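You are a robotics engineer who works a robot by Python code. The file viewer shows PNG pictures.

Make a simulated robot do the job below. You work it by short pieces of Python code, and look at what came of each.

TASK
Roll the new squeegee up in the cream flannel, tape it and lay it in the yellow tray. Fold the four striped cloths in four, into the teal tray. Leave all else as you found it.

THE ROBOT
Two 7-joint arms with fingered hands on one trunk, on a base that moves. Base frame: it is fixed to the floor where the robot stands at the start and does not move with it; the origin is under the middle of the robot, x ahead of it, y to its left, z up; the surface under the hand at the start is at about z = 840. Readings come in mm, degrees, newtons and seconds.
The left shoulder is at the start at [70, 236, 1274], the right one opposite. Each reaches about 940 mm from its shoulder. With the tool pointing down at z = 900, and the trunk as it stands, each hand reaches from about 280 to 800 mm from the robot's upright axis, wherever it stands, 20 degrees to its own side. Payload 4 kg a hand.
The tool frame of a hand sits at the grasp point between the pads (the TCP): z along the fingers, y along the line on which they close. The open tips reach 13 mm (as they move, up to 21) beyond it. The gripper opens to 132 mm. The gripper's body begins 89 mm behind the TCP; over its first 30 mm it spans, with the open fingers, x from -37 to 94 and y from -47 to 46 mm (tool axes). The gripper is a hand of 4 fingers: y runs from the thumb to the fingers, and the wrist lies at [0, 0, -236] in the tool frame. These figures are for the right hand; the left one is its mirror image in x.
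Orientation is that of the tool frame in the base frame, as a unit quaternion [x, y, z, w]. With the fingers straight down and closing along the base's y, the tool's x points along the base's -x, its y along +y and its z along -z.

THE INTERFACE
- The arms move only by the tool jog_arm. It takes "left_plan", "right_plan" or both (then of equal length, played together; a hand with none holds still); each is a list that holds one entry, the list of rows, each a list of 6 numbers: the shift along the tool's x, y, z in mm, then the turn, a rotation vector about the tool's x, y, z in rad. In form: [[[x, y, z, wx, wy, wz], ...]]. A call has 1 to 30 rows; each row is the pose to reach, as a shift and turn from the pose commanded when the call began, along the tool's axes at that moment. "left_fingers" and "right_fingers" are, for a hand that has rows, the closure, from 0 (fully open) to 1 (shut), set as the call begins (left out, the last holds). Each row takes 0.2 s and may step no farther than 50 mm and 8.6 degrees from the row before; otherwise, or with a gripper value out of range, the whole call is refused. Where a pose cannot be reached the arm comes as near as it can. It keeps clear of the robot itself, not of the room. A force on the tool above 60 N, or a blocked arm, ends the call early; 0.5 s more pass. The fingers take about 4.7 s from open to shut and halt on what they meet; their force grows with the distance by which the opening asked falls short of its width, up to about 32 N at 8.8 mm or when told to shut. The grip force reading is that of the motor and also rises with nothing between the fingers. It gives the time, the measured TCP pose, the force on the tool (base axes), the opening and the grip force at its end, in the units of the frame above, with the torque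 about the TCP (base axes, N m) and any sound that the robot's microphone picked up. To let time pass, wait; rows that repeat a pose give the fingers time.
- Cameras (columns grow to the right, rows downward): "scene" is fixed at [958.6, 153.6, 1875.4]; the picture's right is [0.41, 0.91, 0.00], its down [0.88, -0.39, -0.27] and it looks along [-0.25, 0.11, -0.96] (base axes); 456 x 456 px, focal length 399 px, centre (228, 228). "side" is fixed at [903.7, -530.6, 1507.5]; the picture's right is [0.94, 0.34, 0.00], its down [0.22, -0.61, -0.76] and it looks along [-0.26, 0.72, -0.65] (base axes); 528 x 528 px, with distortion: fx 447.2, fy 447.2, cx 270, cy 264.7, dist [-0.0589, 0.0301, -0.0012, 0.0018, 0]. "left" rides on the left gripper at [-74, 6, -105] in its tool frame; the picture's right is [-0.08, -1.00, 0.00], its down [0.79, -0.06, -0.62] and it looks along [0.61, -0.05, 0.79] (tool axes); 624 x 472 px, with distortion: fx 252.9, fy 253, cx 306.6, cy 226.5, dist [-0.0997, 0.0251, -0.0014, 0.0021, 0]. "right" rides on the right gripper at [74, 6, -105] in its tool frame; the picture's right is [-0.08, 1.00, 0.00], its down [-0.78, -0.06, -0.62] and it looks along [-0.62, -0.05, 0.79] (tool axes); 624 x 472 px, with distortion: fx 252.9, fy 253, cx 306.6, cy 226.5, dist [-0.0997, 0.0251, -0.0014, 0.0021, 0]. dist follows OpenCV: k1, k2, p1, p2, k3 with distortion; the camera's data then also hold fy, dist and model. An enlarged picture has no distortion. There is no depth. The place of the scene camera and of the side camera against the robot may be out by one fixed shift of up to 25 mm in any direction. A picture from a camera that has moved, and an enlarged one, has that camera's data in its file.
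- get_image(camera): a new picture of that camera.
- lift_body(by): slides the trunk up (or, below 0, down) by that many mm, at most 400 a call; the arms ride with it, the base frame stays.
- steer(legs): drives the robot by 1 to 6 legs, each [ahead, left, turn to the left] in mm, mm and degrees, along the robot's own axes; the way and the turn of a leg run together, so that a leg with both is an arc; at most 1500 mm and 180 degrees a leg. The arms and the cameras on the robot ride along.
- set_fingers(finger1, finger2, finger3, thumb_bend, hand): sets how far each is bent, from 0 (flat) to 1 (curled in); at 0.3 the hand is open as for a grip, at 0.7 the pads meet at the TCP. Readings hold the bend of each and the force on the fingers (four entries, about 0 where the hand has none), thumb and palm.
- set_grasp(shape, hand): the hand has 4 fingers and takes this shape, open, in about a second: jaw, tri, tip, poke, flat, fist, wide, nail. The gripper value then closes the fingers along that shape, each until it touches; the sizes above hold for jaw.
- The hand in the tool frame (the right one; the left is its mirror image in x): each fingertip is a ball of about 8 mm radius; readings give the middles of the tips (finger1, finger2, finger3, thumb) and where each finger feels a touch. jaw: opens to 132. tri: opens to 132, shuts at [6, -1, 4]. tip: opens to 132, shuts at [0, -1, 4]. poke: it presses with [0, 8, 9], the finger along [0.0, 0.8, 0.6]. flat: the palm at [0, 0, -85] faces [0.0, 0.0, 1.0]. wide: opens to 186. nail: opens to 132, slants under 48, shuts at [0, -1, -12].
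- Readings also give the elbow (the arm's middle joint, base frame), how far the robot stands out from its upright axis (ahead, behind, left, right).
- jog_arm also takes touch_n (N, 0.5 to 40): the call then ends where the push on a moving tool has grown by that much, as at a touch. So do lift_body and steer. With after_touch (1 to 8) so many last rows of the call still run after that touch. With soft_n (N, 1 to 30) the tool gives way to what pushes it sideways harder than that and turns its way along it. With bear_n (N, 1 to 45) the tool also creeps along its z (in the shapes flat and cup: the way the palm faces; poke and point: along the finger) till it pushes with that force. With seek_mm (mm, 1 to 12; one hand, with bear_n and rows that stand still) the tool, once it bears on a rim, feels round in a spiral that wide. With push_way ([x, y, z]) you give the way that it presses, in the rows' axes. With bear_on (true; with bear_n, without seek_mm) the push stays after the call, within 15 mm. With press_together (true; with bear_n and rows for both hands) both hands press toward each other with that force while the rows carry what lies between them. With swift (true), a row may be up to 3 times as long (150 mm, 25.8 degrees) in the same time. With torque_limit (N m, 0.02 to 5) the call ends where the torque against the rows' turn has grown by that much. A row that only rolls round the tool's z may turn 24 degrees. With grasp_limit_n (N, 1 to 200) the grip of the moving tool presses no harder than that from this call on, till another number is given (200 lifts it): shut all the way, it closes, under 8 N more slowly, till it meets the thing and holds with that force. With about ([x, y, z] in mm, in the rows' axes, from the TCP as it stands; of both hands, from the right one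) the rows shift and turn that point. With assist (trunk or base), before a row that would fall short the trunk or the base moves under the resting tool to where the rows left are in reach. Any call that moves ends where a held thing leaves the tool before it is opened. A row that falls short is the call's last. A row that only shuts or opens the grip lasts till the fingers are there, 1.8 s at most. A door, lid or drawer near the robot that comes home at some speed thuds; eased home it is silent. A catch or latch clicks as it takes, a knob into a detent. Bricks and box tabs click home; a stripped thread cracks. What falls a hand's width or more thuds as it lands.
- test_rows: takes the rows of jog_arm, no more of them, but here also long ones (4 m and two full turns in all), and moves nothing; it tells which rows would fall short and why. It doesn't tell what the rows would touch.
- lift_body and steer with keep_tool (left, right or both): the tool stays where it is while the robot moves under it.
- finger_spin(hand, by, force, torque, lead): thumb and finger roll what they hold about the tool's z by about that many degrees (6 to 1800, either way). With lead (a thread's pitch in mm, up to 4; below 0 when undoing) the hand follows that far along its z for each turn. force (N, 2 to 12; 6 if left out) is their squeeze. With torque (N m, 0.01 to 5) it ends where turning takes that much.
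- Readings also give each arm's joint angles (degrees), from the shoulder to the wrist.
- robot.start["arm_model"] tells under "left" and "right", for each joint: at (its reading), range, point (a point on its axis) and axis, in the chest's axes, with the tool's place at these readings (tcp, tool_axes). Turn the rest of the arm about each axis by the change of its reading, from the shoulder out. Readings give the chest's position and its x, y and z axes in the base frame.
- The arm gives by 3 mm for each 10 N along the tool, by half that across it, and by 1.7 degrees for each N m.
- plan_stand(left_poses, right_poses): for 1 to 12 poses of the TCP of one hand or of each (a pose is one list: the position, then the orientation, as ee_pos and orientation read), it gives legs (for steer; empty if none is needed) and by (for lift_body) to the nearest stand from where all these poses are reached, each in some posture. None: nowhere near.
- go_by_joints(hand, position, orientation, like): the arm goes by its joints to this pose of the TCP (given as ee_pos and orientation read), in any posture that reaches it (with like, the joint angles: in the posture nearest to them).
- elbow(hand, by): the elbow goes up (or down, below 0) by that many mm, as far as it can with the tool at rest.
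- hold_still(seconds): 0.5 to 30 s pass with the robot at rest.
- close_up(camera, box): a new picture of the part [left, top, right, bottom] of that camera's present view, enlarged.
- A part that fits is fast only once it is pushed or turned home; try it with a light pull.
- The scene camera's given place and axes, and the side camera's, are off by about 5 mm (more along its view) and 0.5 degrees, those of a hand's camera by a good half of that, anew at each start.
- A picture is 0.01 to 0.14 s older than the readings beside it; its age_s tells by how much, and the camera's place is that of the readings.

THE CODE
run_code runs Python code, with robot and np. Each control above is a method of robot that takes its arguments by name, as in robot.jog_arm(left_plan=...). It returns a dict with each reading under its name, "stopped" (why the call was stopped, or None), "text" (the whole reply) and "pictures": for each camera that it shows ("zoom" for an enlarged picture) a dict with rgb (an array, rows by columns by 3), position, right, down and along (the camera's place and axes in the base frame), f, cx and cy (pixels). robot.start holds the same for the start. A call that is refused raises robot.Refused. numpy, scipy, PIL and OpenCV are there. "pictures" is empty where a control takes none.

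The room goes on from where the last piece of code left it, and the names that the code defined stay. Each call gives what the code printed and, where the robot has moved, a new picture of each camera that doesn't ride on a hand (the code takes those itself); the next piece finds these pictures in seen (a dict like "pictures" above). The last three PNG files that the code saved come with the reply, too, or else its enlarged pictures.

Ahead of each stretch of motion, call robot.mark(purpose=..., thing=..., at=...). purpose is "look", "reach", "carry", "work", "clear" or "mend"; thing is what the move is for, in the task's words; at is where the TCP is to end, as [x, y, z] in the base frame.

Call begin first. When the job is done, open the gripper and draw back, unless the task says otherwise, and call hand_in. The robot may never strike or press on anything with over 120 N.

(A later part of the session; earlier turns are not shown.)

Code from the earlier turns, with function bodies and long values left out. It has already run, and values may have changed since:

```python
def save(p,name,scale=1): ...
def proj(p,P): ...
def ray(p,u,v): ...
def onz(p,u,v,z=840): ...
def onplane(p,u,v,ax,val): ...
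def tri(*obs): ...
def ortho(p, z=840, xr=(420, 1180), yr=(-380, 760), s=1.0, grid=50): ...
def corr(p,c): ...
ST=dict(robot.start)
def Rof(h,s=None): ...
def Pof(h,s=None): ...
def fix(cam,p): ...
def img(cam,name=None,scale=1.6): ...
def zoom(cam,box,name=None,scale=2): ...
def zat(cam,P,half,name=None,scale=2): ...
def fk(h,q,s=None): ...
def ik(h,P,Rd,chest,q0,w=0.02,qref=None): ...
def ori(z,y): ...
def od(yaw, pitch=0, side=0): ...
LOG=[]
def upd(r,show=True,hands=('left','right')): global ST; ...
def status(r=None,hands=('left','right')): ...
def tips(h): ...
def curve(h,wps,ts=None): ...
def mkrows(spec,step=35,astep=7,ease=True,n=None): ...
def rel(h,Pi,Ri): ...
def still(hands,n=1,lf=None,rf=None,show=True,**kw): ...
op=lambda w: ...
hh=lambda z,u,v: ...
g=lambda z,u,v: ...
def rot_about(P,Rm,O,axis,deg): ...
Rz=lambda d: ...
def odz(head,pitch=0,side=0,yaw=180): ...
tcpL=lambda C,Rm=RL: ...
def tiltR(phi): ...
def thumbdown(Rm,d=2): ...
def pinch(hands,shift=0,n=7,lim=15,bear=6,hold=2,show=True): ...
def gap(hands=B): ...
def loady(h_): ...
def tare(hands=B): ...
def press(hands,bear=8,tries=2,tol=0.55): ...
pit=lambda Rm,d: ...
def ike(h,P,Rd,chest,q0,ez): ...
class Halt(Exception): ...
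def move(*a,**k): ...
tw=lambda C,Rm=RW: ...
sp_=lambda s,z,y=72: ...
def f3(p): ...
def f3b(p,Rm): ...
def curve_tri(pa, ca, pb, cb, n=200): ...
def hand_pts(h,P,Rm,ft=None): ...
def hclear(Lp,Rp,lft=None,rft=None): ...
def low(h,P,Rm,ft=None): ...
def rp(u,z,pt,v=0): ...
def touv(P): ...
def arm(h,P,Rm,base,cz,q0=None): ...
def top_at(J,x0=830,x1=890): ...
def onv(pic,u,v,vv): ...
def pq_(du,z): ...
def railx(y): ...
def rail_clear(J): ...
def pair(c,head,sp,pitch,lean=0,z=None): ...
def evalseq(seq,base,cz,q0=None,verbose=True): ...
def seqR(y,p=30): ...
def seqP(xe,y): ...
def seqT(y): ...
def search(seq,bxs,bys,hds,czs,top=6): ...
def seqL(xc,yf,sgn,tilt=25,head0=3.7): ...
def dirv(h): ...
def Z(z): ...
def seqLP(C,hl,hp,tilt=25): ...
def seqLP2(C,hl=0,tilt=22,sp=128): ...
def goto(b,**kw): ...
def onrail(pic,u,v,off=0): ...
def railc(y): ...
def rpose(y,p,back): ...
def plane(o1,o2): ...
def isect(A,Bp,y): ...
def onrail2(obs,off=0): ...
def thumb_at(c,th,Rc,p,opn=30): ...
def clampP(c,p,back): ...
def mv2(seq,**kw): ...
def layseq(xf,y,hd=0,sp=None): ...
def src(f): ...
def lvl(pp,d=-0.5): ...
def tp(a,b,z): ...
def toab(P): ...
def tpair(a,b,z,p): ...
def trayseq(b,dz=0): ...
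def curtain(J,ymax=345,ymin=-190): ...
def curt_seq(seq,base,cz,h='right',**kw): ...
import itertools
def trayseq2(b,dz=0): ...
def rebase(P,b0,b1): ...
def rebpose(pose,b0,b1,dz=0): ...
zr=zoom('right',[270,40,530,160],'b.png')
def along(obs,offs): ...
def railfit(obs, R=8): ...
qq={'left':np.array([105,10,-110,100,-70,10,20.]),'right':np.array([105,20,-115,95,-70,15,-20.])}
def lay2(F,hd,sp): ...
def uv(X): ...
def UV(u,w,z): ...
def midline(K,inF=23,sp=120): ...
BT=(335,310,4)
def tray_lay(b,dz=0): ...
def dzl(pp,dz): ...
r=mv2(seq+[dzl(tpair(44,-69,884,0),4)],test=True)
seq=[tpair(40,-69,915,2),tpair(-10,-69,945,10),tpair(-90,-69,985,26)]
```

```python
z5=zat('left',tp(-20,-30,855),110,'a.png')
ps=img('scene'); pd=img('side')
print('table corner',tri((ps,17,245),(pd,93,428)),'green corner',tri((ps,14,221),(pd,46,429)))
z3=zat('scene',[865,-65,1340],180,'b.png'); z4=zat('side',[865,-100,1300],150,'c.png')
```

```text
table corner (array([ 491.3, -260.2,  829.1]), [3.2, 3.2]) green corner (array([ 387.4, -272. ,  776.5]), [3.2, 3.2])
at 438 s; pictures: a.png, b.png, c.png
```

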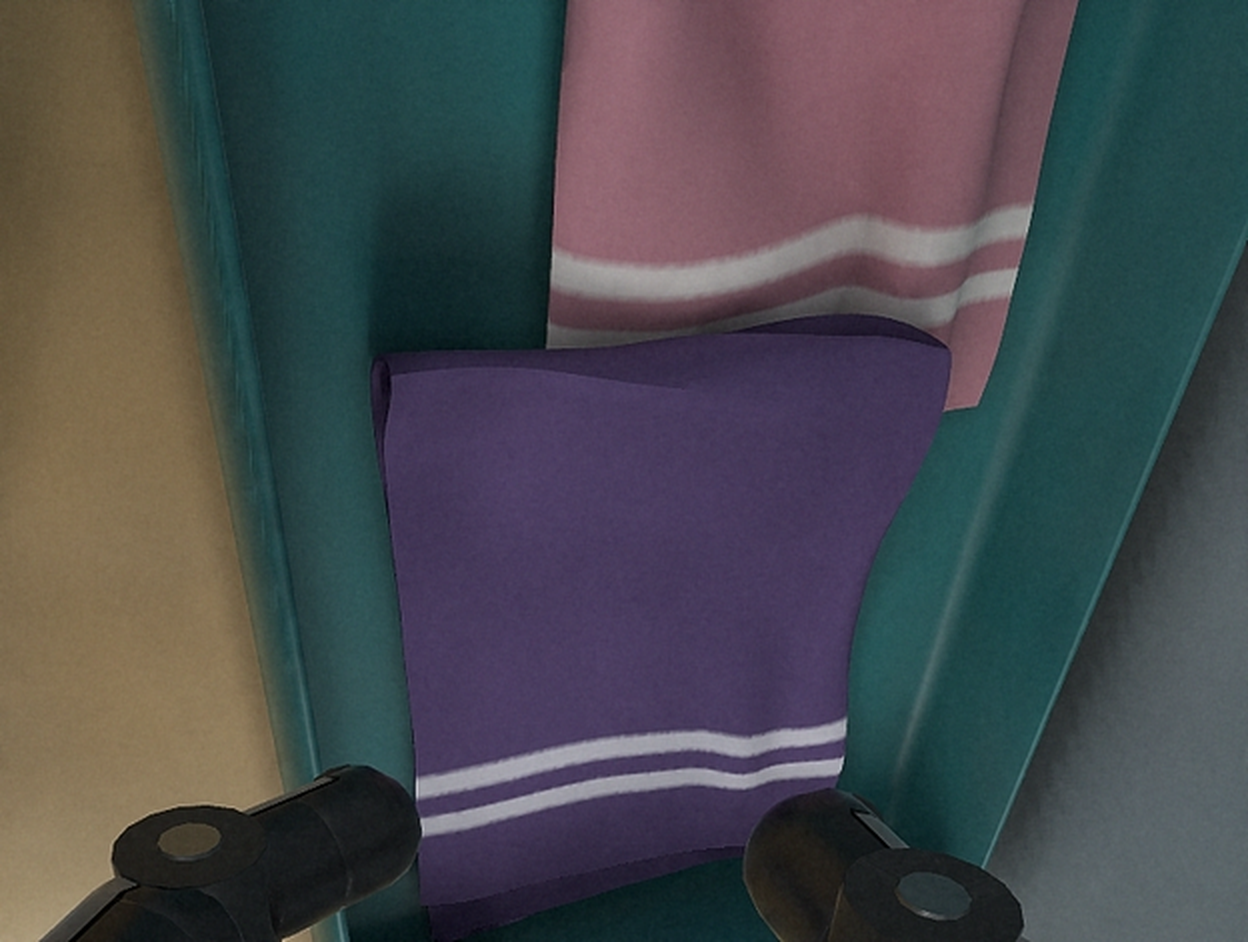

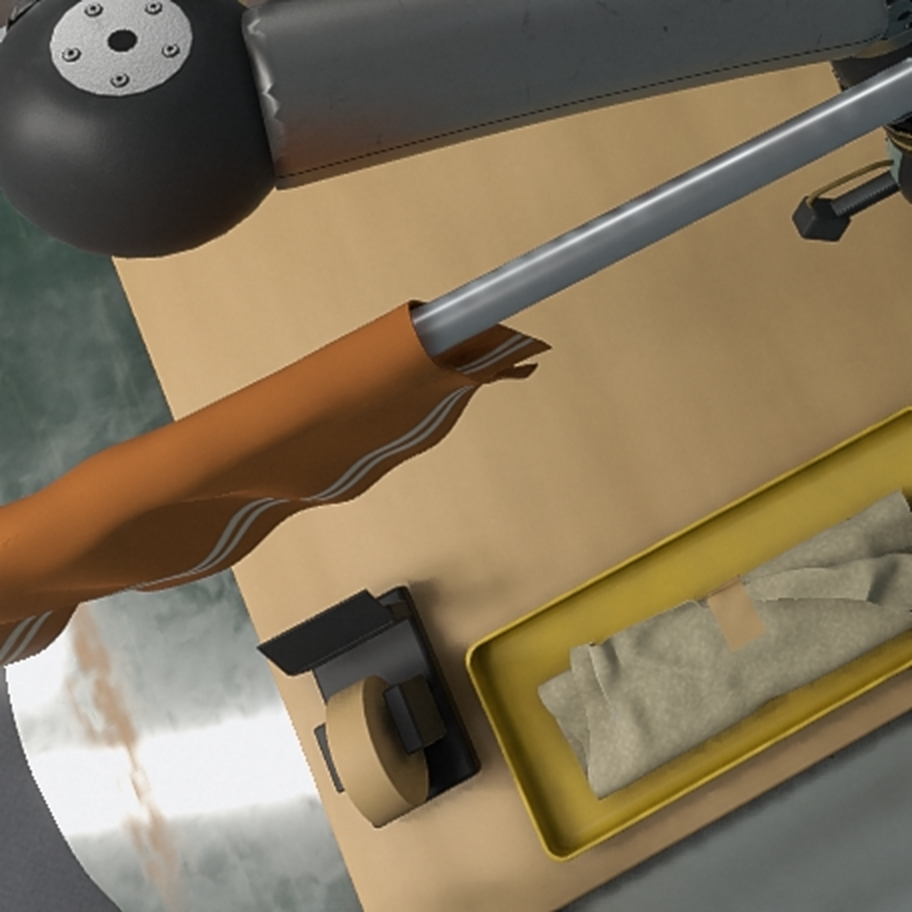

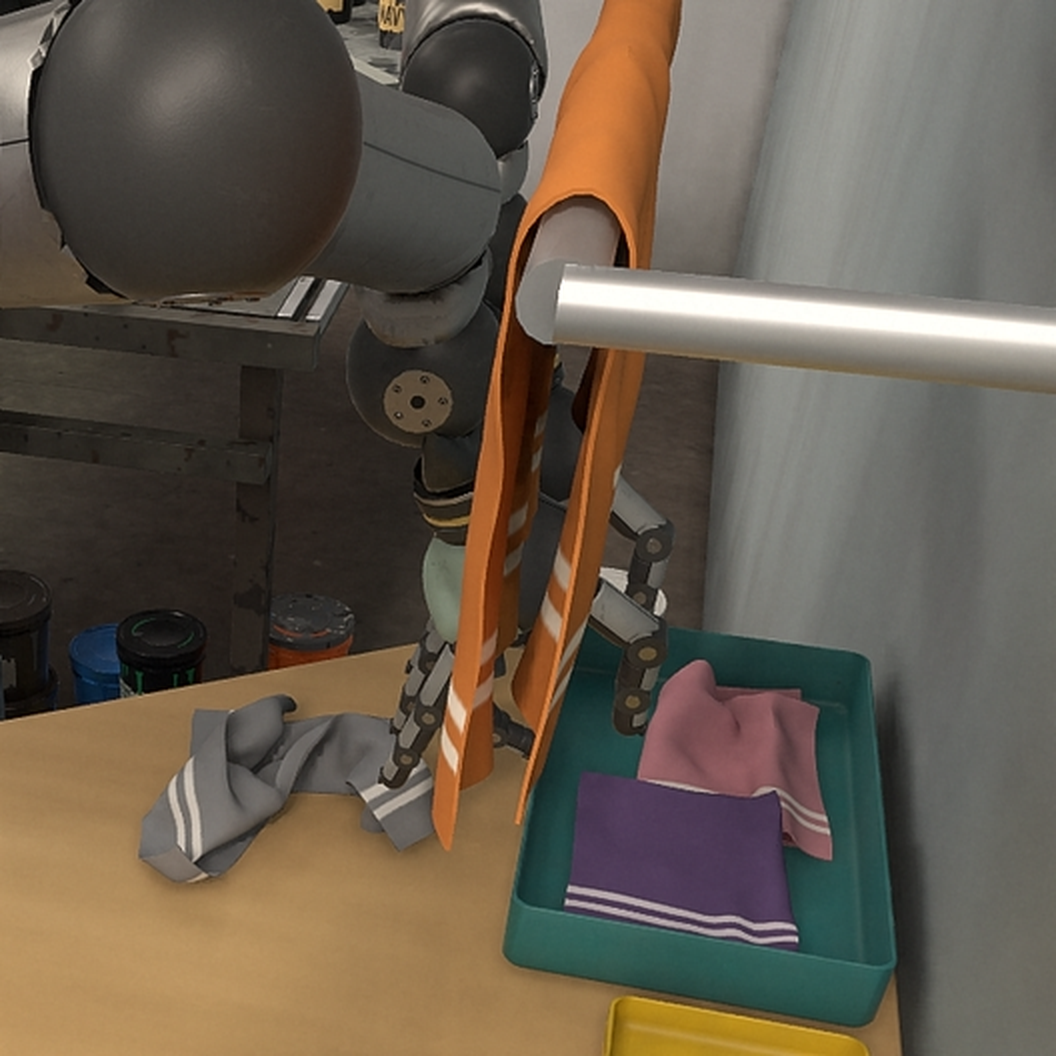

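```python
def ony(obs,y): o,r=ray(*obs); return (o+r*(y-o[1])/r[1]).round(1)
print('R top',ony(hh(z4,580,193),-185),'front',ony(hh(z4,445,850),-185),'back',ony(hh(z4,517,822),-185))
print('L back',tri(hh(z3,538,365),hh(zr,893,90)),'L top',onz(*hh(z3,417,318),1412))
def oseq(p): return [(rpose(35,p,70),rpose(-165,p,70)),(rpose(35,p,4),rpose(-165,p,4)),tuple((P+[-110,0,95],Rm) for P,Rm in (rpose(35,min(p,45),4),rpose(-165,min(p,45),4)))]
def tseq(F,hd):
    F=np.array([*F,0.]); d=dirv(hd); C=F+66*d
    return lay2(F,hd,204)[1::2]+[lay2(F,hd,204)[-1],pair(F+38*d+Z(920),hd+45,168,4,4),pair(C+Z(860),hd+90,118,0,7),pair(C+Z(980),hd+84,118,0,7)]
out=[]
for bx,by,hd in itertools.product((170,210,250),(20,70),(-8,2,12)):
    w=[evalseq(oseq(p),(bx,by,hd),1440,verbose=False) for p in (20,45)]
    out.append((min(w),w,bx,by,hd))
for o in sorted(out,reverse=True)[:10]: print(o)
```

```text
R top [ 873.9 -185.  1416.4] front [ 866.4 -185.  1253.7] back [ 883. -185. 1267.]
L back (array([ 863.3,   59.8, 1272. ]), [1.2, 1.2]) L top [ 856.1   55.2 1412. ]
(np.float64(7.6), [np.float64(7.6), np.float64(9.9)], 210, 20, 2)
(np.float64(6.3), [np.float64(6.3), np.float64(8.2)], 210, 70, 2)
(np.float64(6.0), [np.float64(6.0), np.float64(12.6)], 170, 20, 2)
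(np.float64(4.7), [np.float64(5.8), np.float64(4.7)], 210, 70, -8)
(np.float64(3.7), [np.float64(3.7), np.float64(4.6)], 210, 20, -8)
(np.float64(3.6), [np.float64(3.6), np.float64(7.1)], 170, 20, -8)
(np.float64(3.2), [np.float64(3.2), np.float64(6.7)], 250, 20, 2)
(np.float64(2.3), [np.float64(2.3), np.float64(2.6)], 250, 70, -8)
(np.float64(2.0), [np.float64(2.0), np.float64(7.2)], 170, 70, -8)
(np.float64(2.0), [np.float64(2.0), np.float64(3.7)], 250, 70, 2)
at 438 s; pictures: none, as the robot has not moved
```

```python
for b in ((200,50,2),(190,60,0),(200,70,4)):
    print(b,[float(evalseq(oseq(p),b,1440,verbose=False)) for p in (45,62,76)])
    for Fx,Fy,hd in itertools.product((645,670),(-60,-20,30),(-14,-28)):
        w=evalseq(tseq((Fx,Fy),hd),b,1270,qq,verbose=False)
        if w>1: print('   ',Fx,Fy,hd,w)
```

```text
(200, 50, 2) [10.2, 7.7, 3.8]
    645 -60 -14 8.2
    645 -60 -28 7.6
    645 -20 -14 9.6
    645 -20 -28 7.0
    645 30 -14 11.2
    645 30 -28 6.1
    670 -60 -14 8.8
    670 -60 -28 9.2
    670 -20 -14 8.5
    670 -20 -28 8.4
    670 30 -14 7.4
    670 30 -28 7.3
(190, 60, 0) [10.0, 7.7, 3.9]
    645 -60 -14 8.2
    645 -60 -28 9.4
    645 -20 -14 9.5
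    645 -20 -28 8.5
    645 30 -14 9.0
    645 30 -28 7.3
    670 -60 -14 6.1
    670 -60 -28 9.3
    670 -20 -14 5.8
    670 -20 -28 9.3
    670 30 -14 4.6
    670 30 -28 8.6
(200, 70, 4) [6.7, 3.8, 3.8]
    645 -60 -14 7.4
    645 -60 -28 6.6
    645 -20 -14 8.9
    645 -20 -28 6.3
    645 30 -14 10.8
    645 30 -28 5.8
    670 -60 -14 6.6
    670 -60 -28 3.6
    670 -20 -14 9.7
    670 -20 -28 8.0
    670 30 -14 9.0
    670 30 -28 7.1
at 438 s; pictures: none, as the robot has not moved
```

```python
B2=(190,58,1); pre=(rpose(35,66,75),rpose(-165,66,75))
robot.mark(purpose='reach',thing='orange striped cloth',at=((pre[0][0]+pre[1][0])/2).round().tolist())
r=goto(B2)
if not r['stopped']:
    upd(robot.lift_body(by=1440-ST['chest position'][2]),False); print(ST['chest position'])
    c=(Pof('left')+Pof('right'))/2
    seq=[pair([745,20,1300],2,160,44,3),pre]
    r=mv2(seq,step=35,test=True)
    if 'every row' in r['text']:
        mv2(seq,step=35,lf=op(44),rf=op(44)); pl=img('left','a.png'); pr=img('right','b.png')
```

```text
t 440.7 stopped: None | []
  L [731.0, 130.3, 984.7] z [0.43, -0.12, -0.89] y [-0.9, 0.01, -0.44] F [-0.9, 0.2, 0.5] w 40.5 g 0.0 ff [0.1, 0.1, 0.0, 0.0, 0.1, 0.0] q [111, 26, -115, 118, -60, -17, -3] el [559.8, 427.0, 1374.1]
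  R [731.1, 14.4, 984.3] z [0.44, 0.12, -0.89] y [-0.9, 0.0, -0.44] F [0.0, 0.4, 0.2] w 41.2 g 0.0 ff [0.0, 0.1, 0.0, 0.1, 0.0, 0.0] q [110, 24, -113, 118, -63, -17, 1] el [578.1, -284.9, 1369.8]
base [187.1, 59.3, 1.1] [192.4, 59.7, 1270.6]
[193.6, 59.7, 1439.7]
rows 12 every row is in reach
left fingertips at the last pose, as now bent (base frame): [[739.0, 50.0, 1345.0], [785.0, 30.0, 1405.0], [742.0, 4.0, 1344.0], [807.0, 31.0, 1459.0]]
right fingertips at the last pose, as now bent (base frame): [[754.0, -196.0, 1344.0], [798.0, -170.0, 1406.0], [751.0, -150.0, 1345.0], [820.0, -169.0, 1459.0]]
t 446.9 stopped: None | ["left joints allow a turn about the tool's z of: [160.0, -150.0]", "right joints allow a turn about the tool's z of: [200.0, -150.0]"]
  L [791.9, 30.4, 1432.9] z [0.91, 0.06, -0.41] y [-0.41, -0.02, -0.91] F [-1.6, 0.6, 0.4] w 43.9 g 0.0 ff [0.0, 0.1, 0.0, 0.0, 0.1, 0.0] q [147, -5, -116, 110, -71, -16, 26] el [454.1, 242.1, 1719.9]
  R [805.0, -169.1, 1432.9] z [0.91, 0.06, -0.41] y [-0.4, -0.02, -0.91] F [0.0, 0.0, 0.1] w 44.5 g 0.0 ff [0.1, 0.1, 0.0, 0.0, 0.1, 0.1] q [134, 59, -108, 132, -65, -32, -24] el [421.0, -455.0, 1573.0]
at 447 s; pictures: scene, side, a.png, b.png
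```

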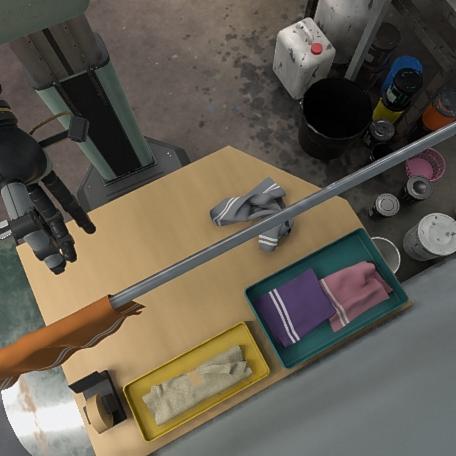

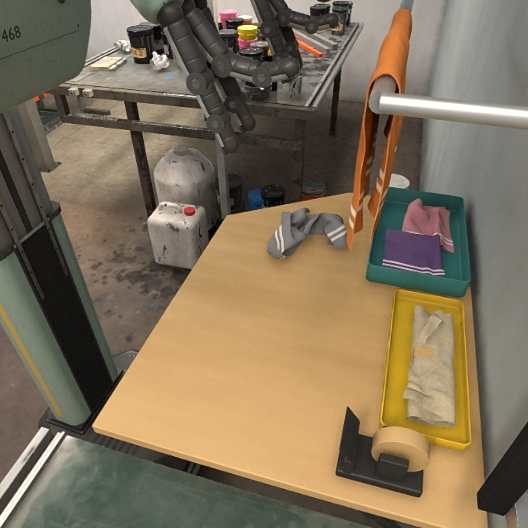

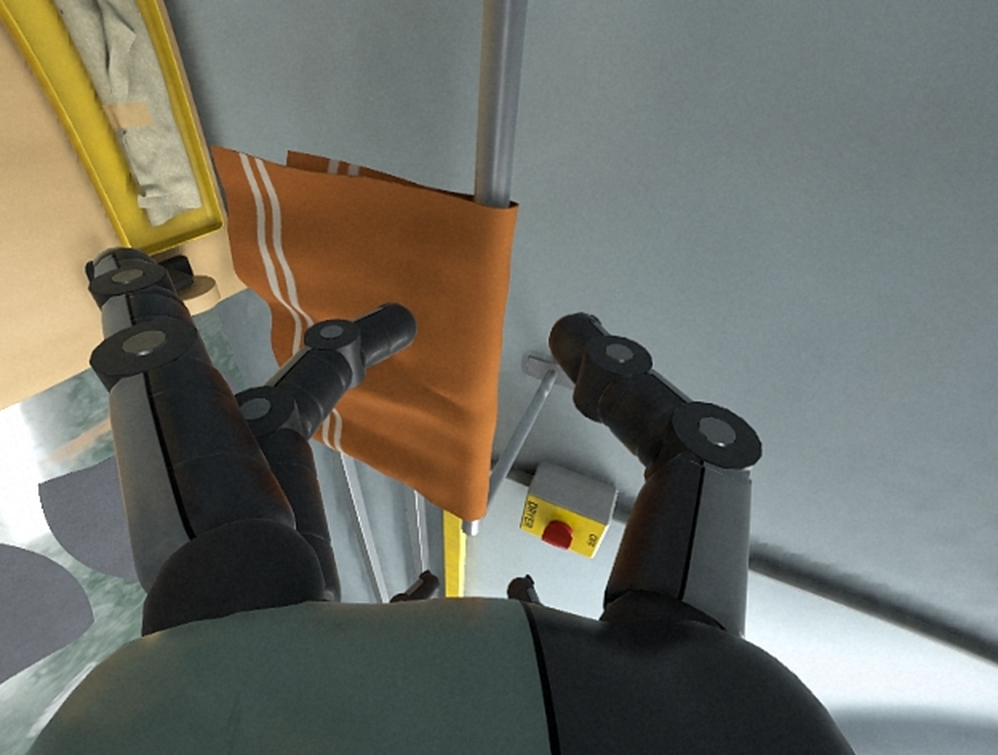

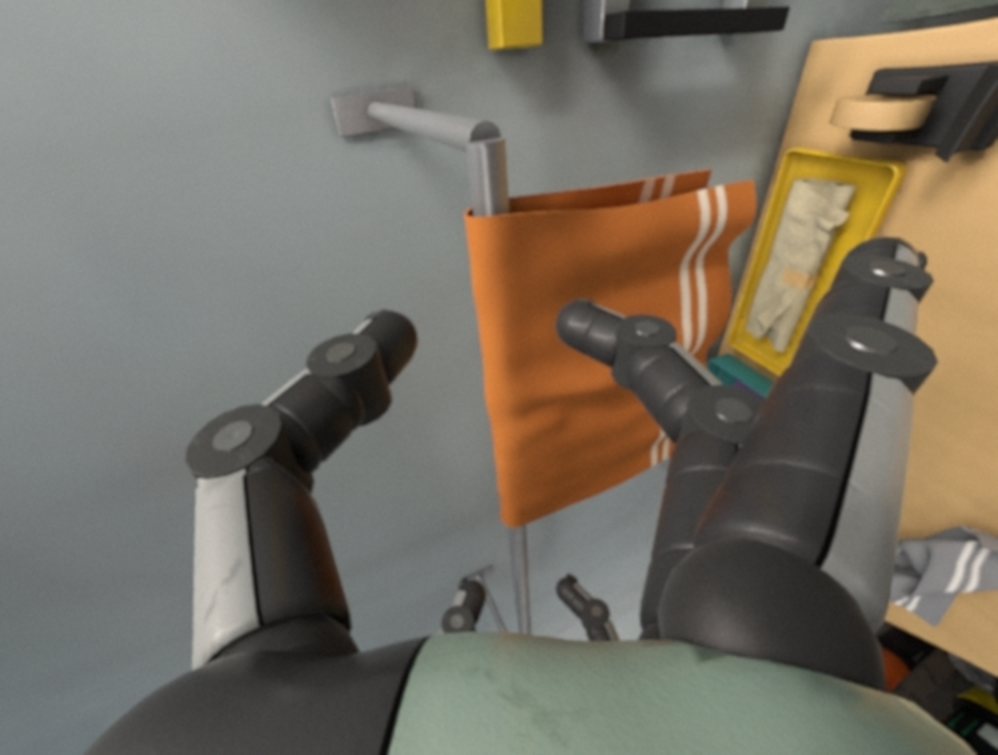

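```python
print('R front',tri(g(pr,754,182),hh(z4,445,850)),'R back',tri(g(pr,711,170),hh(z4,517,822)))
print('L front',tri(g(pl,211,147),hh(z3,551,347)),'L back',tri(g(pl,288,151),hh(z3,538,365)))
print('ends L',tri(g(pl,518,204),g(pr,505,522)),'R',tri(g(pr,466,211),hh(z4,580,193)),tri(g(pr,466,211),g(pl,487,515)))
zl=zoom('left',[270,20,350,140],'a.png'); zr=zoom('right',[270,70,350,150],'b.png')
```

```text
R front (array([ 863.1, -171.8, 1241. ]), [2.4, 2.4]) R back (array([ 880.8, -176.2, 1257.9]), [2.5, 2.5])
L front (array([ 851.2,   60.5, 1226.6]), [0.7, 0.7]) L back (array([ 863.7,   61.5, 1275.5]), [0.1, 0.1])
ends L (array([ 855.6,   56.9, 1412. ]), [3.2, 3.2]) R (array([ 873.1, -184.2, 1413.2]), [2.9, 2.9]) (array([ 873.2, -185.1, 1413.7]), [3.2, 3.2])
at 447 s; pictures: a.png, b.png
```

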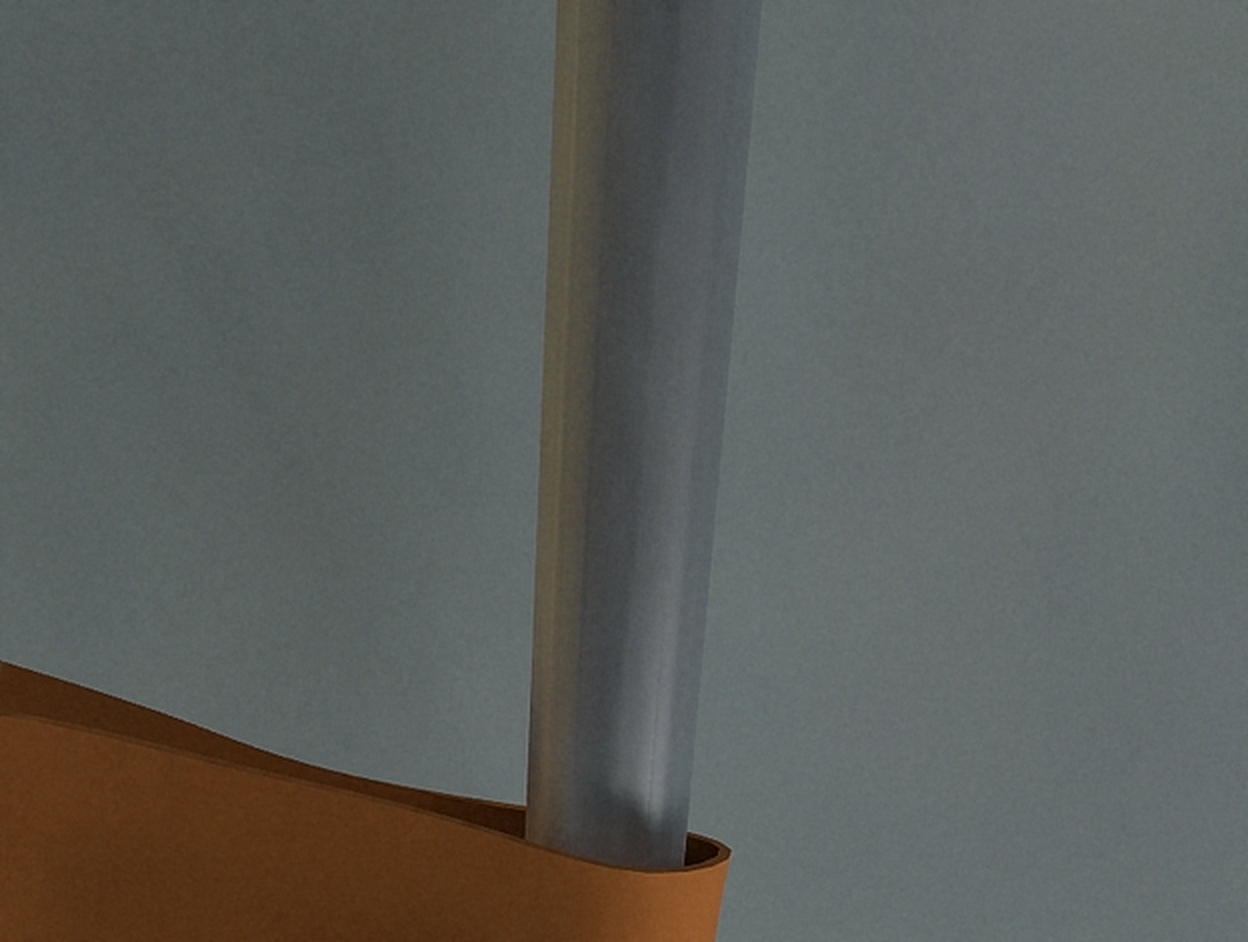

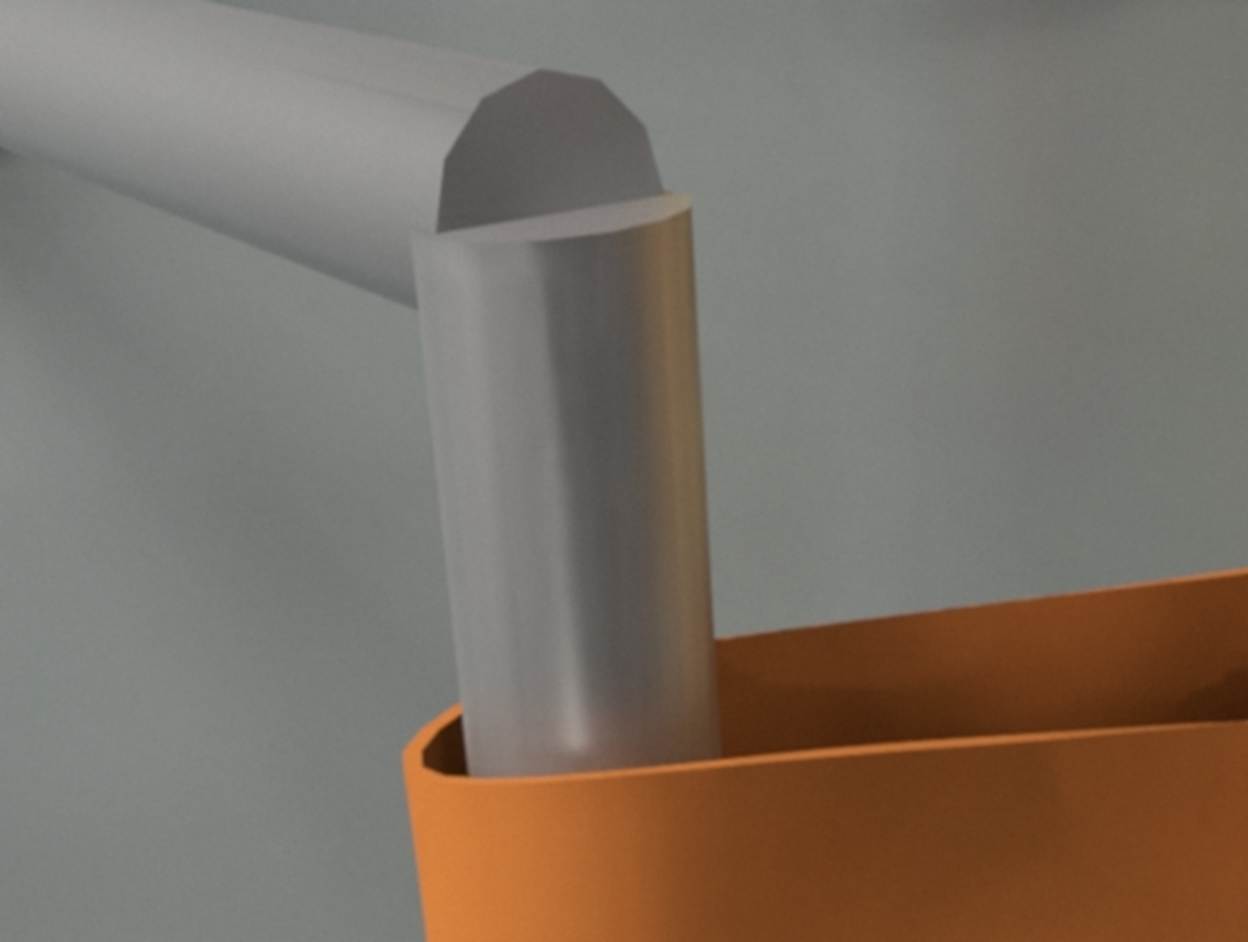

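```python
fl=railfit([hh(zl,527,800),hh(zl,688,800),hh(zl,556,30),hh(zl,760,30)]); fr=railfit([hh(zr,420,320),hh(zr,697,320),hh(zr,460,690),hh(zr,717,690)]); print(fl,fr)
for l in LOG:
    if 270<l['time']<292: print(l['time'],np.round(l['left_ee_pos'],1).tolist(),l['left_contact_force'],l['left_gripper_width'],'|',np.round(l['right_ee_pos'],1).tolist(),l['right_contact_force'],l['right_gripper_width'])
```

```text
(array([   5.3, 1399.8]), array([-0.1,  0. ,  0.1, -0. ])) (array([   0.8, 1397.9]), array([ 0., -0., -0.,  0.]))
273.4 [793.5, 607.0, 1411.9] [-1.9, 0.6, 0.3] 2.7 | [809.1, 401.7, 1414.7] [0.0, 0.1, 0.1] 6.3
278.8 [658.3, 551.0, 1489.8] [-0.8, -0.2, 0.6] 2.7 | [672.9, 347.0, 1489.3] [-0.1, 0.0, 0.3] 6.3
284.9 [713.1, 192.5, 1340.0] [-0.5, -0.1, 0.7] 2.7 | [714.5, -11.2, 1339.1] [-0.3, 0.1, 0.3] 6.1
287.7 [712.2, 191.5, 1170.5] [-0.3, 0.1, 0.6] 2.7 | [714.2, -11.7, 1169.7] [-0.2, 0.0, 0.2] 6.1
289.8 [795.0, 192.6, 1012.7] [-0.7, 0.1, 0.5] 2.7 | [795.5, -11.9, 1013.4] [0.0, 0.0, 0.3] 6.1
at 447 s; pictures: none, as the robot has not moved
```

```python
cL=np.array([railx(37)+3.7,37,1401.8]); cR=np.array([railx(-165)+1.2,-165,1398.8]); pL,pR=76,58
seq=[(clampP(cL,pL,42),clampP(cR,pR,42)),(thumb_at(cL,14,23,pL),clampP(cR,pR,12))]
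seq2=[(thumb_at(cL,10,16.8,pL),clampP(cR,pR,8)),(thumb_at(cL,-2,16.8,pL),clampP(cR,pR,6)),(thumb_at(cL,-14,16.8,pL),clampP(cR,pR,4.5))]
r=mv2(seq+seq2,step=16,test=True)
if 'every row' in r['text']:
    robot.mark(purpose='reach',thing='orange striped cloth',at=((seq2[-1][0][0]+seq2[-1][1][0])/2).round().tolist())
    mv2(seq,step=16,lf=op(30),rf=op(34))
    pl=img('left','a.png'); pr=img('right','b.png')
    print(tips('left').round(1),cL,tips('right').round(1),cR)
```

```text
rows 7 every row is in reach
left fingertips at the last pose, as now bent (base frame): [[821.0, 57.0, 1300.0], [855.0, 36.0, 1365.0], [824.0, 11.0, 1299.0], [869.0, 37.0, 1426.0]]
right fingertips at the last pose, as now bent (base frame): [[806.0, -193.0, 1321.0], [858.0, -166.0, 1373.0], [804.0, -147.0, 1321.0], [889.0, -164.0, 1427.0]]
t 448.6 stopped: None | ["left joints allow a turn about the tool's z of: [20.0, -150.0]", "right joints allow a turn about the tool's z of: [210.0, -150.0]"]
  L [848.0, 35.4, 1401.5] z [0.97, 0.06, -0.24] y [-0.24, -0.02, -0.97] F [-2.0, 0.9, 0.0] w 29.4 g 0.0 ff [0.1, 0.0, 0.0, 0.1, 0.0, 0.1] q [140, -11, -126, 106, -70, -32, 30] el [487.0, 210.0, 1684.0]
  R [863.1, -165.7, 1405.1] z [0.85, 0.05, -0.53] y [-0.53, -0.04, -0.85] F [0.0, 0.0, 0.4] w 33.4 g 0.0 ff [0.0, 0.0, 0.0, 0.1, 0.0, 0.0] q [129, 53, -110, 117, -60, -25, -32] el [454.9, -430.0, 1578.0]
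[[ 815.1   56.3 1308.2]
 [ 848.2   36.  1378.6]
 [ 816.7    9.5 1308.2]
 [ 857.4   35.7 1424.5]] [ 862.9   37.  1401.8] [[ 801.4 -193.1 1324.8]
 [ 853.9 -166.8 1381.5]
 [ 795.5 -147.2 1323.4]
 [ 880.9 -165.2 1426.5]] [ 873.6 -165.  1398.8]
at 449 s; pictures: scene, side, a.png, b.png
```

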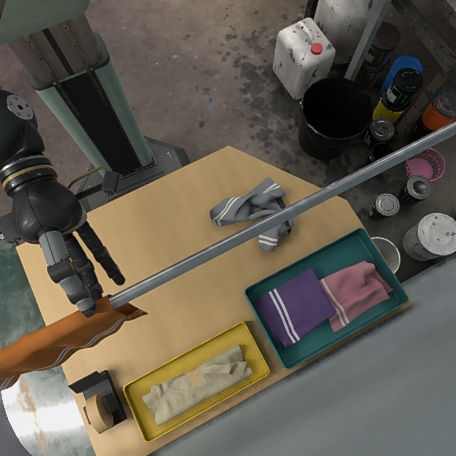

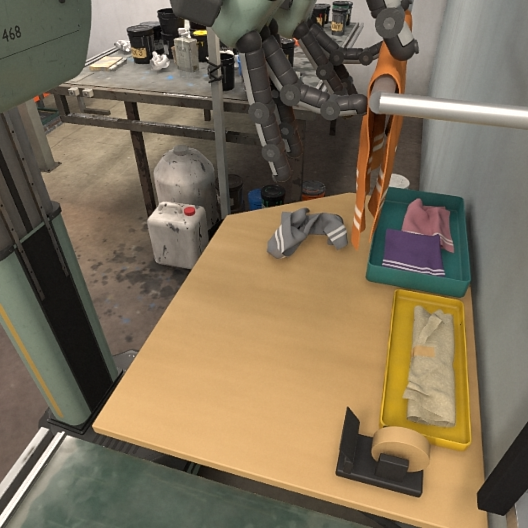

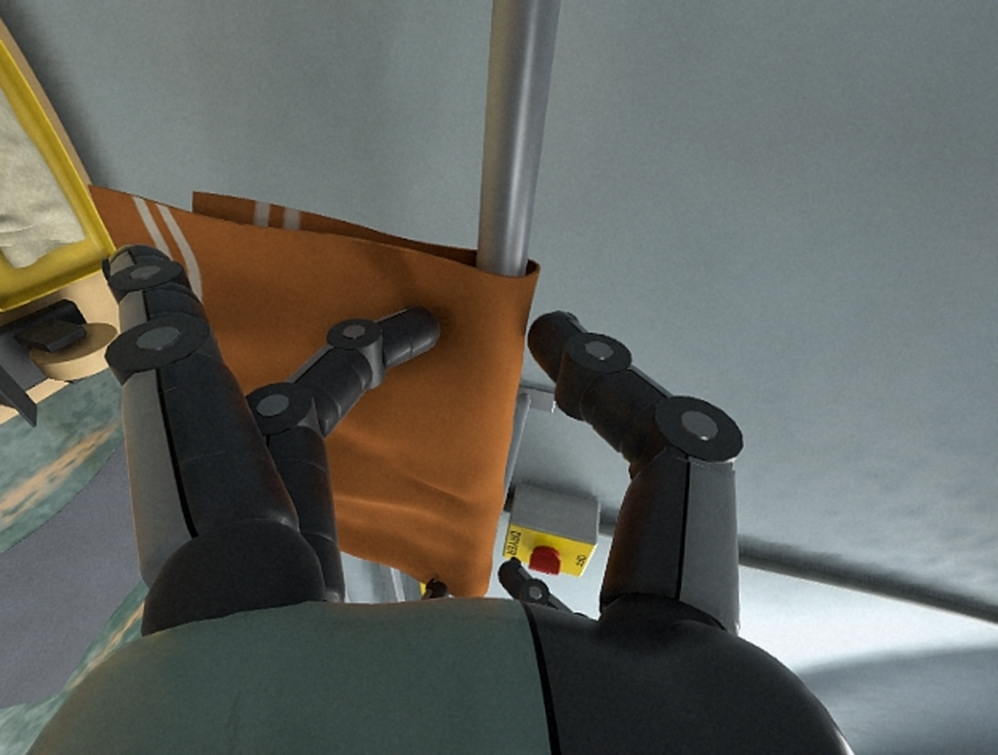

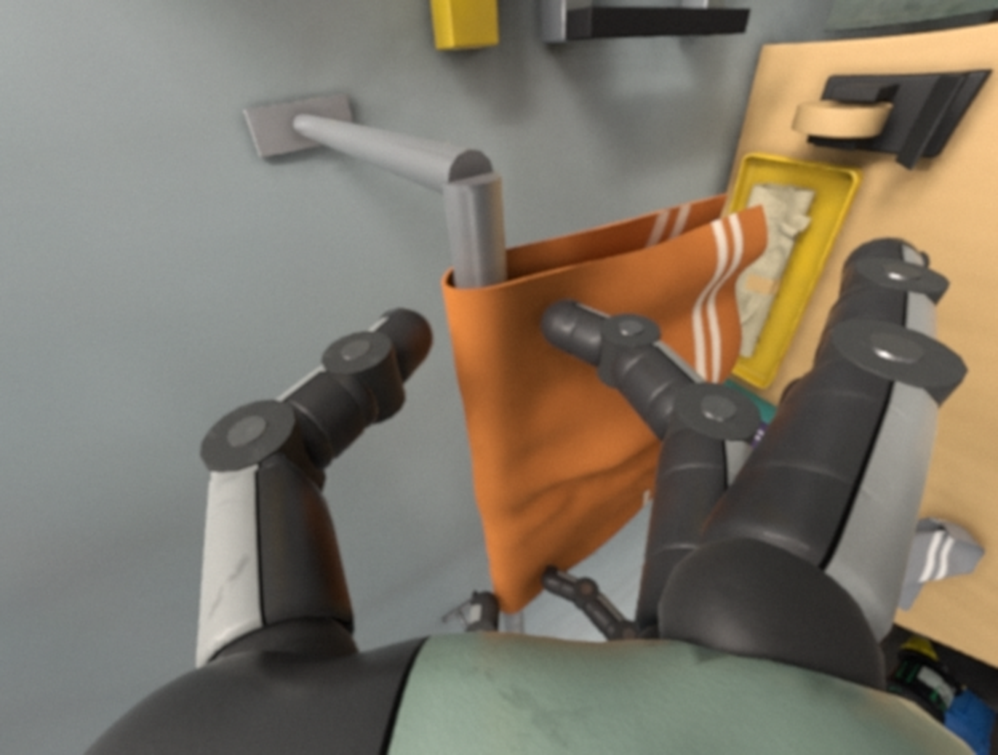

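```python
cR=cR-odz(3.7,pR)[:,1]*1.5
seq2=[(thumb_at(cL,10,16.8,pL),clampP(cR,pR,8)),(thumb_at(cL,-2,16.8,pL),clampP(cR,pR,6)),(thumb_at(cL,-14,16.8,pL),clampP(cR,pR,4.5))]
robot.mark(purpose='work',thing='orange striped cloth: pinch its middle off the rail',at=((clampP(cL,pL,32)[0]+clampP(cR,pR,32)[0])/2).round().tolist())
mv2(seq2,step=2.6,ease=False)
pl0=img('left','c.png')
mv2([(clampP(cL,pL,4.5),clampP(cR,pR,4.5))],n=3,ease=False,hold=3,lf=1,rf=1,grasp_limit_n=8); gap()
pl=img('left','a.png'); pr=img('right','b.png')
```

```text
t 451.1 stopped: None | ["left joints allow a turn about the tool's z of: [40.0, -150.0]", "right joints allow a turn about the tool's z of: [210.0, -150.0]"]
  L [857.8, 36.8, 1395.3] z [0.97, 0.06, -0.24] y [-0.24, -0.01, -0.97] F [-1.0, 1.2, 2.3] w 31.5 g 0.0 ff [0.0, 0.0, 0.0, 0.1, 0.0, 0.1] q [136, -10, -125, 104, -71, -34, 28] el [502.0, 218.2, 1672.1]
  R [870.6, -165.3, 1402.0] z [0.85, 0.06, -0.53] y [-0.53, -0.03, -0.85] F [-0.3, 0.1, 0.4] w 33.6 g 0.0 ff [0.0, 0.1, 0.0, 0.0, 0.0, 0.0] q [128, 53, -110, 116, -59, -25, -33] el [458.9, -429.1, 1575.3]
t 453.6 stopped: None | ["left joints allow a turn about the tool's z of: [50.0, -150.0]", "right joints allow a turn about the tool's z of: [210.0, -150.0]"]
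  L [858.8, 36.6, 1401.7] z [0.97, 0.06, -0.24] y [-0.24, -0.01, -0.97] F [-2.3, 0.4, -3.3] w 16.7 g 0.1 ff [0.0, 0.1, 0.0, 0.0, 0.0, 0.0] q [137, -9, -125, 104, -71, -34, 27] el [500.1, 221.2, 1675.0]
  R [870.5, -165.4, 1403.2] z [0.85, 0.06, -0.53] y [-0.53, -0.04, -0.85] F [-1.6, -0.5, 1.3] w 10.3 g 8.3 ff [0.1, 0.1, 0.0, 0.0, 0.0, 0.0] q [128, 52, -110, 116, -60, -25, -33] el [458.9, -427.0, 1576.9]
left gap 40.0 [[-0.1, 14.6, 6.7], [0.6, -25.3, 4.3]] g 0.1
right gap 32.5 [[0.2, 16.5, 7.3], [0.2, -15.8, 3.7]] g 8.3
at 455 s; pictures: scene, side, c.png, a.png, b.png
```

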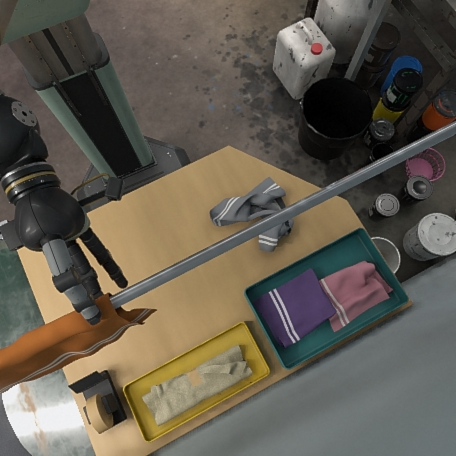

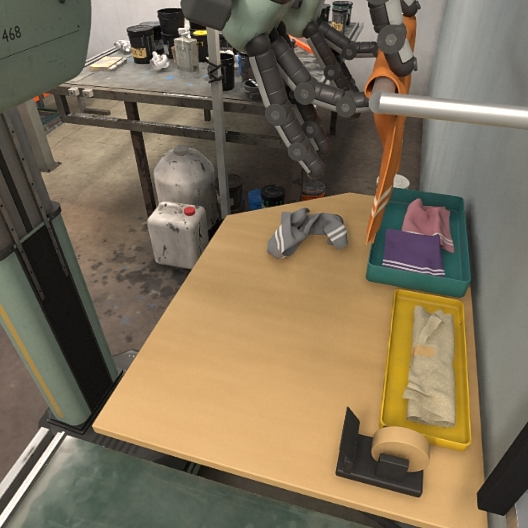

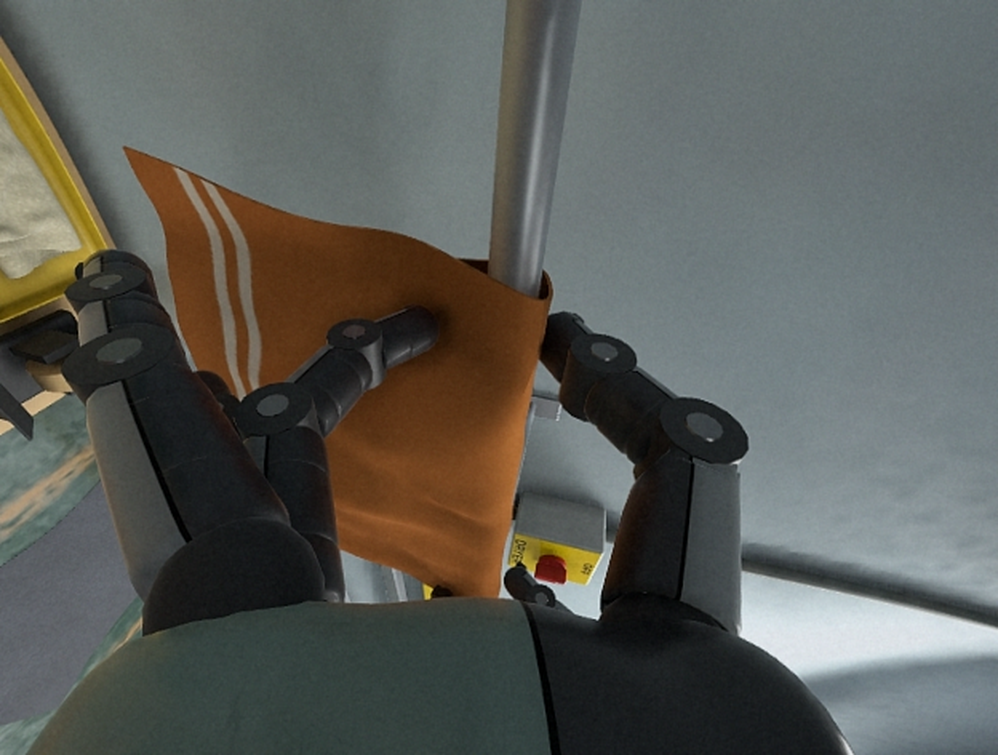

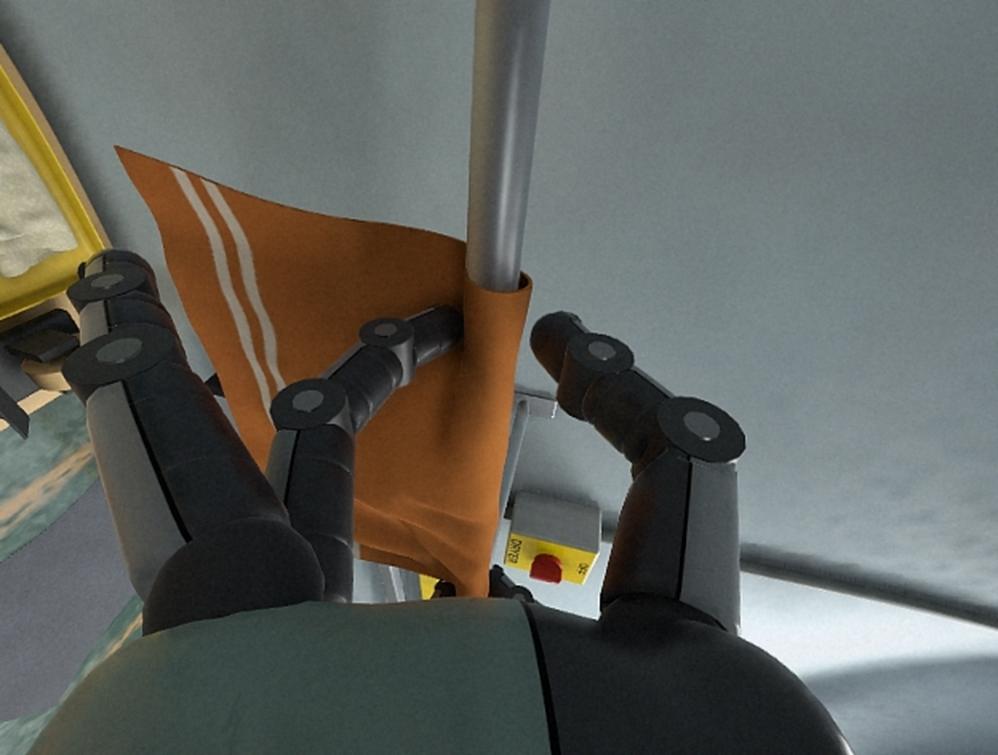

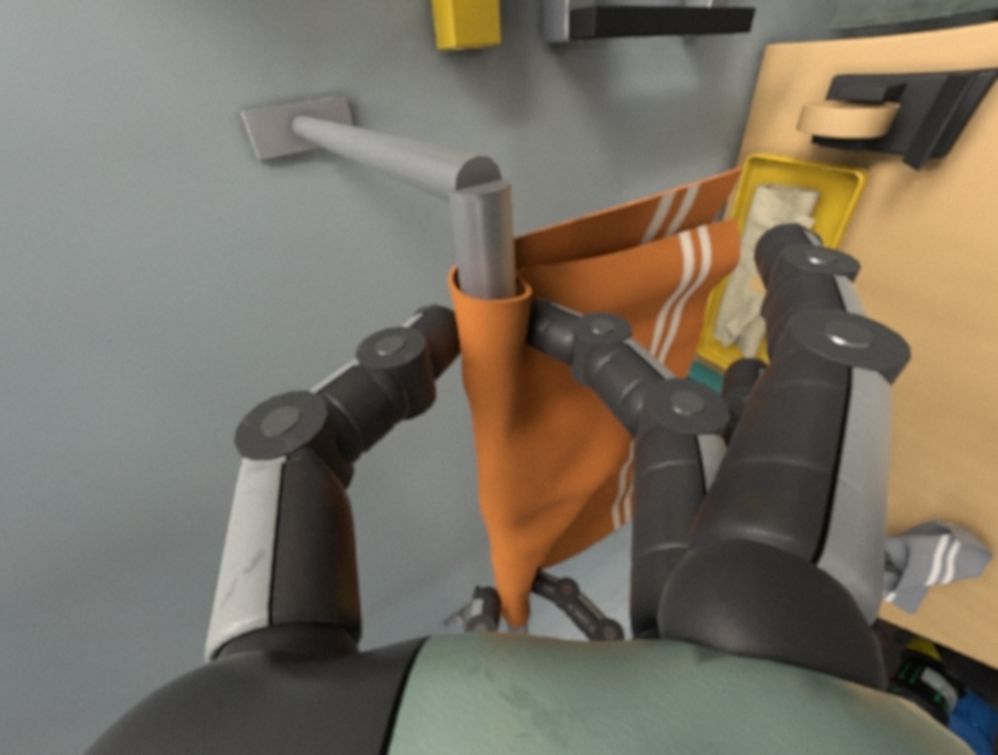

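```python
move(L=[clampP(cL-Z(1.5),pL,4.5)],n=2,ease=False,hold=2,lf=1,grasp_limit_n=8); gap()
pl=img('left','a.png')
```

```text
t 455.8 stopped: None | ["left joints allow a turn about the tool's z of: [50.0, -150.0]"]
  L [858.4, 36.8, 1403.0] z [0.97, 0.06, -0.24] y [-0.24, -0.02, -0.97] F [-0.6, 1.9, 2.6] w 10.4 g 7.8 ff [0.1, 0.1, 0.1, 0.0, 0.2, 0.0] q [137, -9, -125, 103, -70, -34, 27] el [500.2, 222.1, 1675.1]
left gap 33.3 [[0.5, 15.1, 7.0], [0.0, -18.1, 4.2]] g 7.8
right gap 32.5 [[0.2, 16.5, 7.3], [0.2, -15.8, 3.7]] g 8.2
at 456 s; pictures: scene, side, a.png
```

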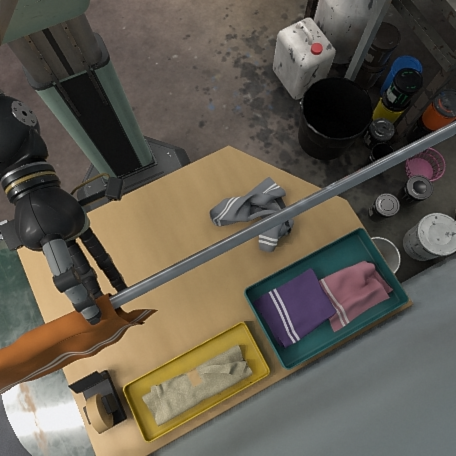

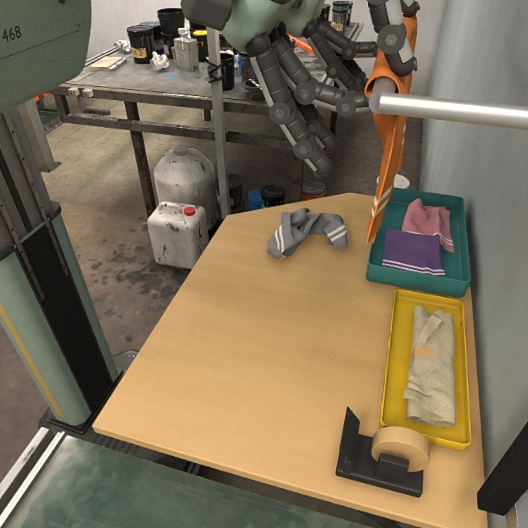

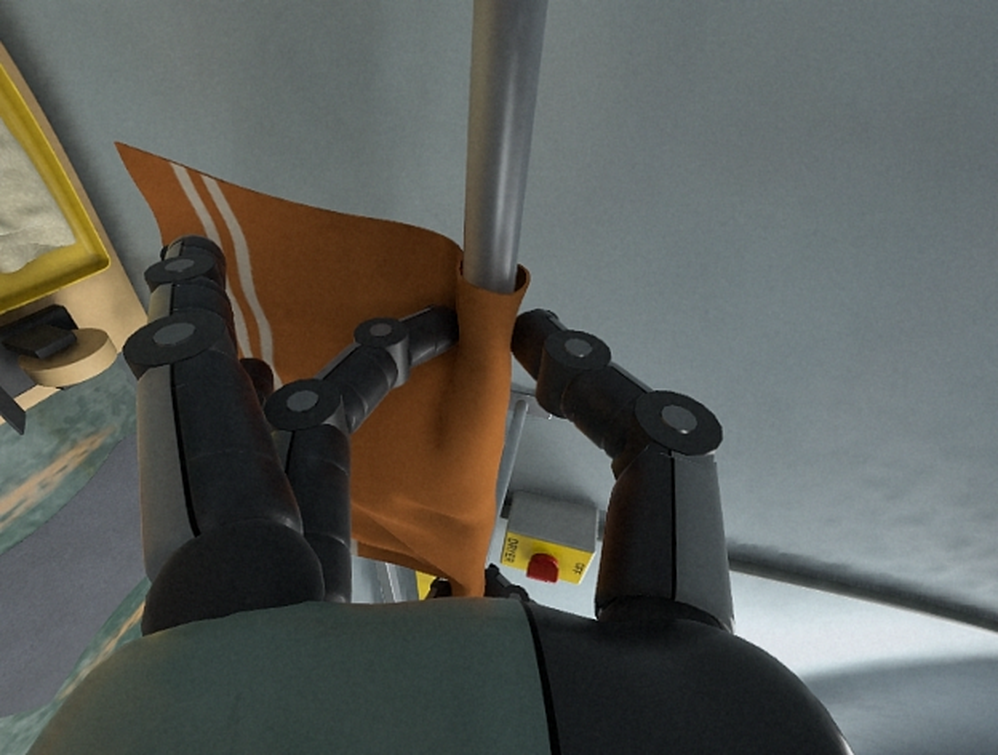

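```python
seq=[(clampP(cL-Z(1),pL,5.5),clampP(cR,pR,5.5)),(clampP(cL-Z(1),pL,32),clampP(cR,pR,32))]
mv2(seq,step=3,ease=False,hold=3,lf=1,rf=1,grasp_limit_n=15); gap()
pl=img('left','a.png'); pr=img('right','b.png')
```

```text
t 458.8 stopped: None | ["left joints allow a turn about the tool's z of: [50.0, -140.0]", "right joints allow a turn about the tool's z of: [200.0, -150.0]"]
  L [832.0, 34.4, 1407.9] z [0.97, 0.06, -0.24] y [-0.24, -0.02, -0.97] F [-1.6, 0.5, 0.1] w 6.5 g 15.3 ff [0.0, 0.1, 0.0, 0.0, 0.1, 0.0] q [139, -9, -122, 108, -75, -32, 32] el [490.0, 219.1, 1683.8]
  R [847.8, -165.8, 1416.7] z [0.85, 0.06, -0.53] y [-0.53, -0.04, -0.85] F [0.0, 0.2, 0.2] w 6.1 g 14.9 ff [0.1, 0.0, 0.1, 0.0, 0.0, 0.0] q [130, 54, -108, 120, -64, -24, -30] el [447.8, -433.0, 1582.0]
left gap 17.1 [[0.0, 4.4, 3.7], [-0.4, -12.7, 3.1]] g 15.3
right gap 17.6 [[0.3, 6.4, 3.5], [0.3, -11.1, 1.3]] g 14.9
at 460 s; pictures: scene, side, a.png, b.png
```

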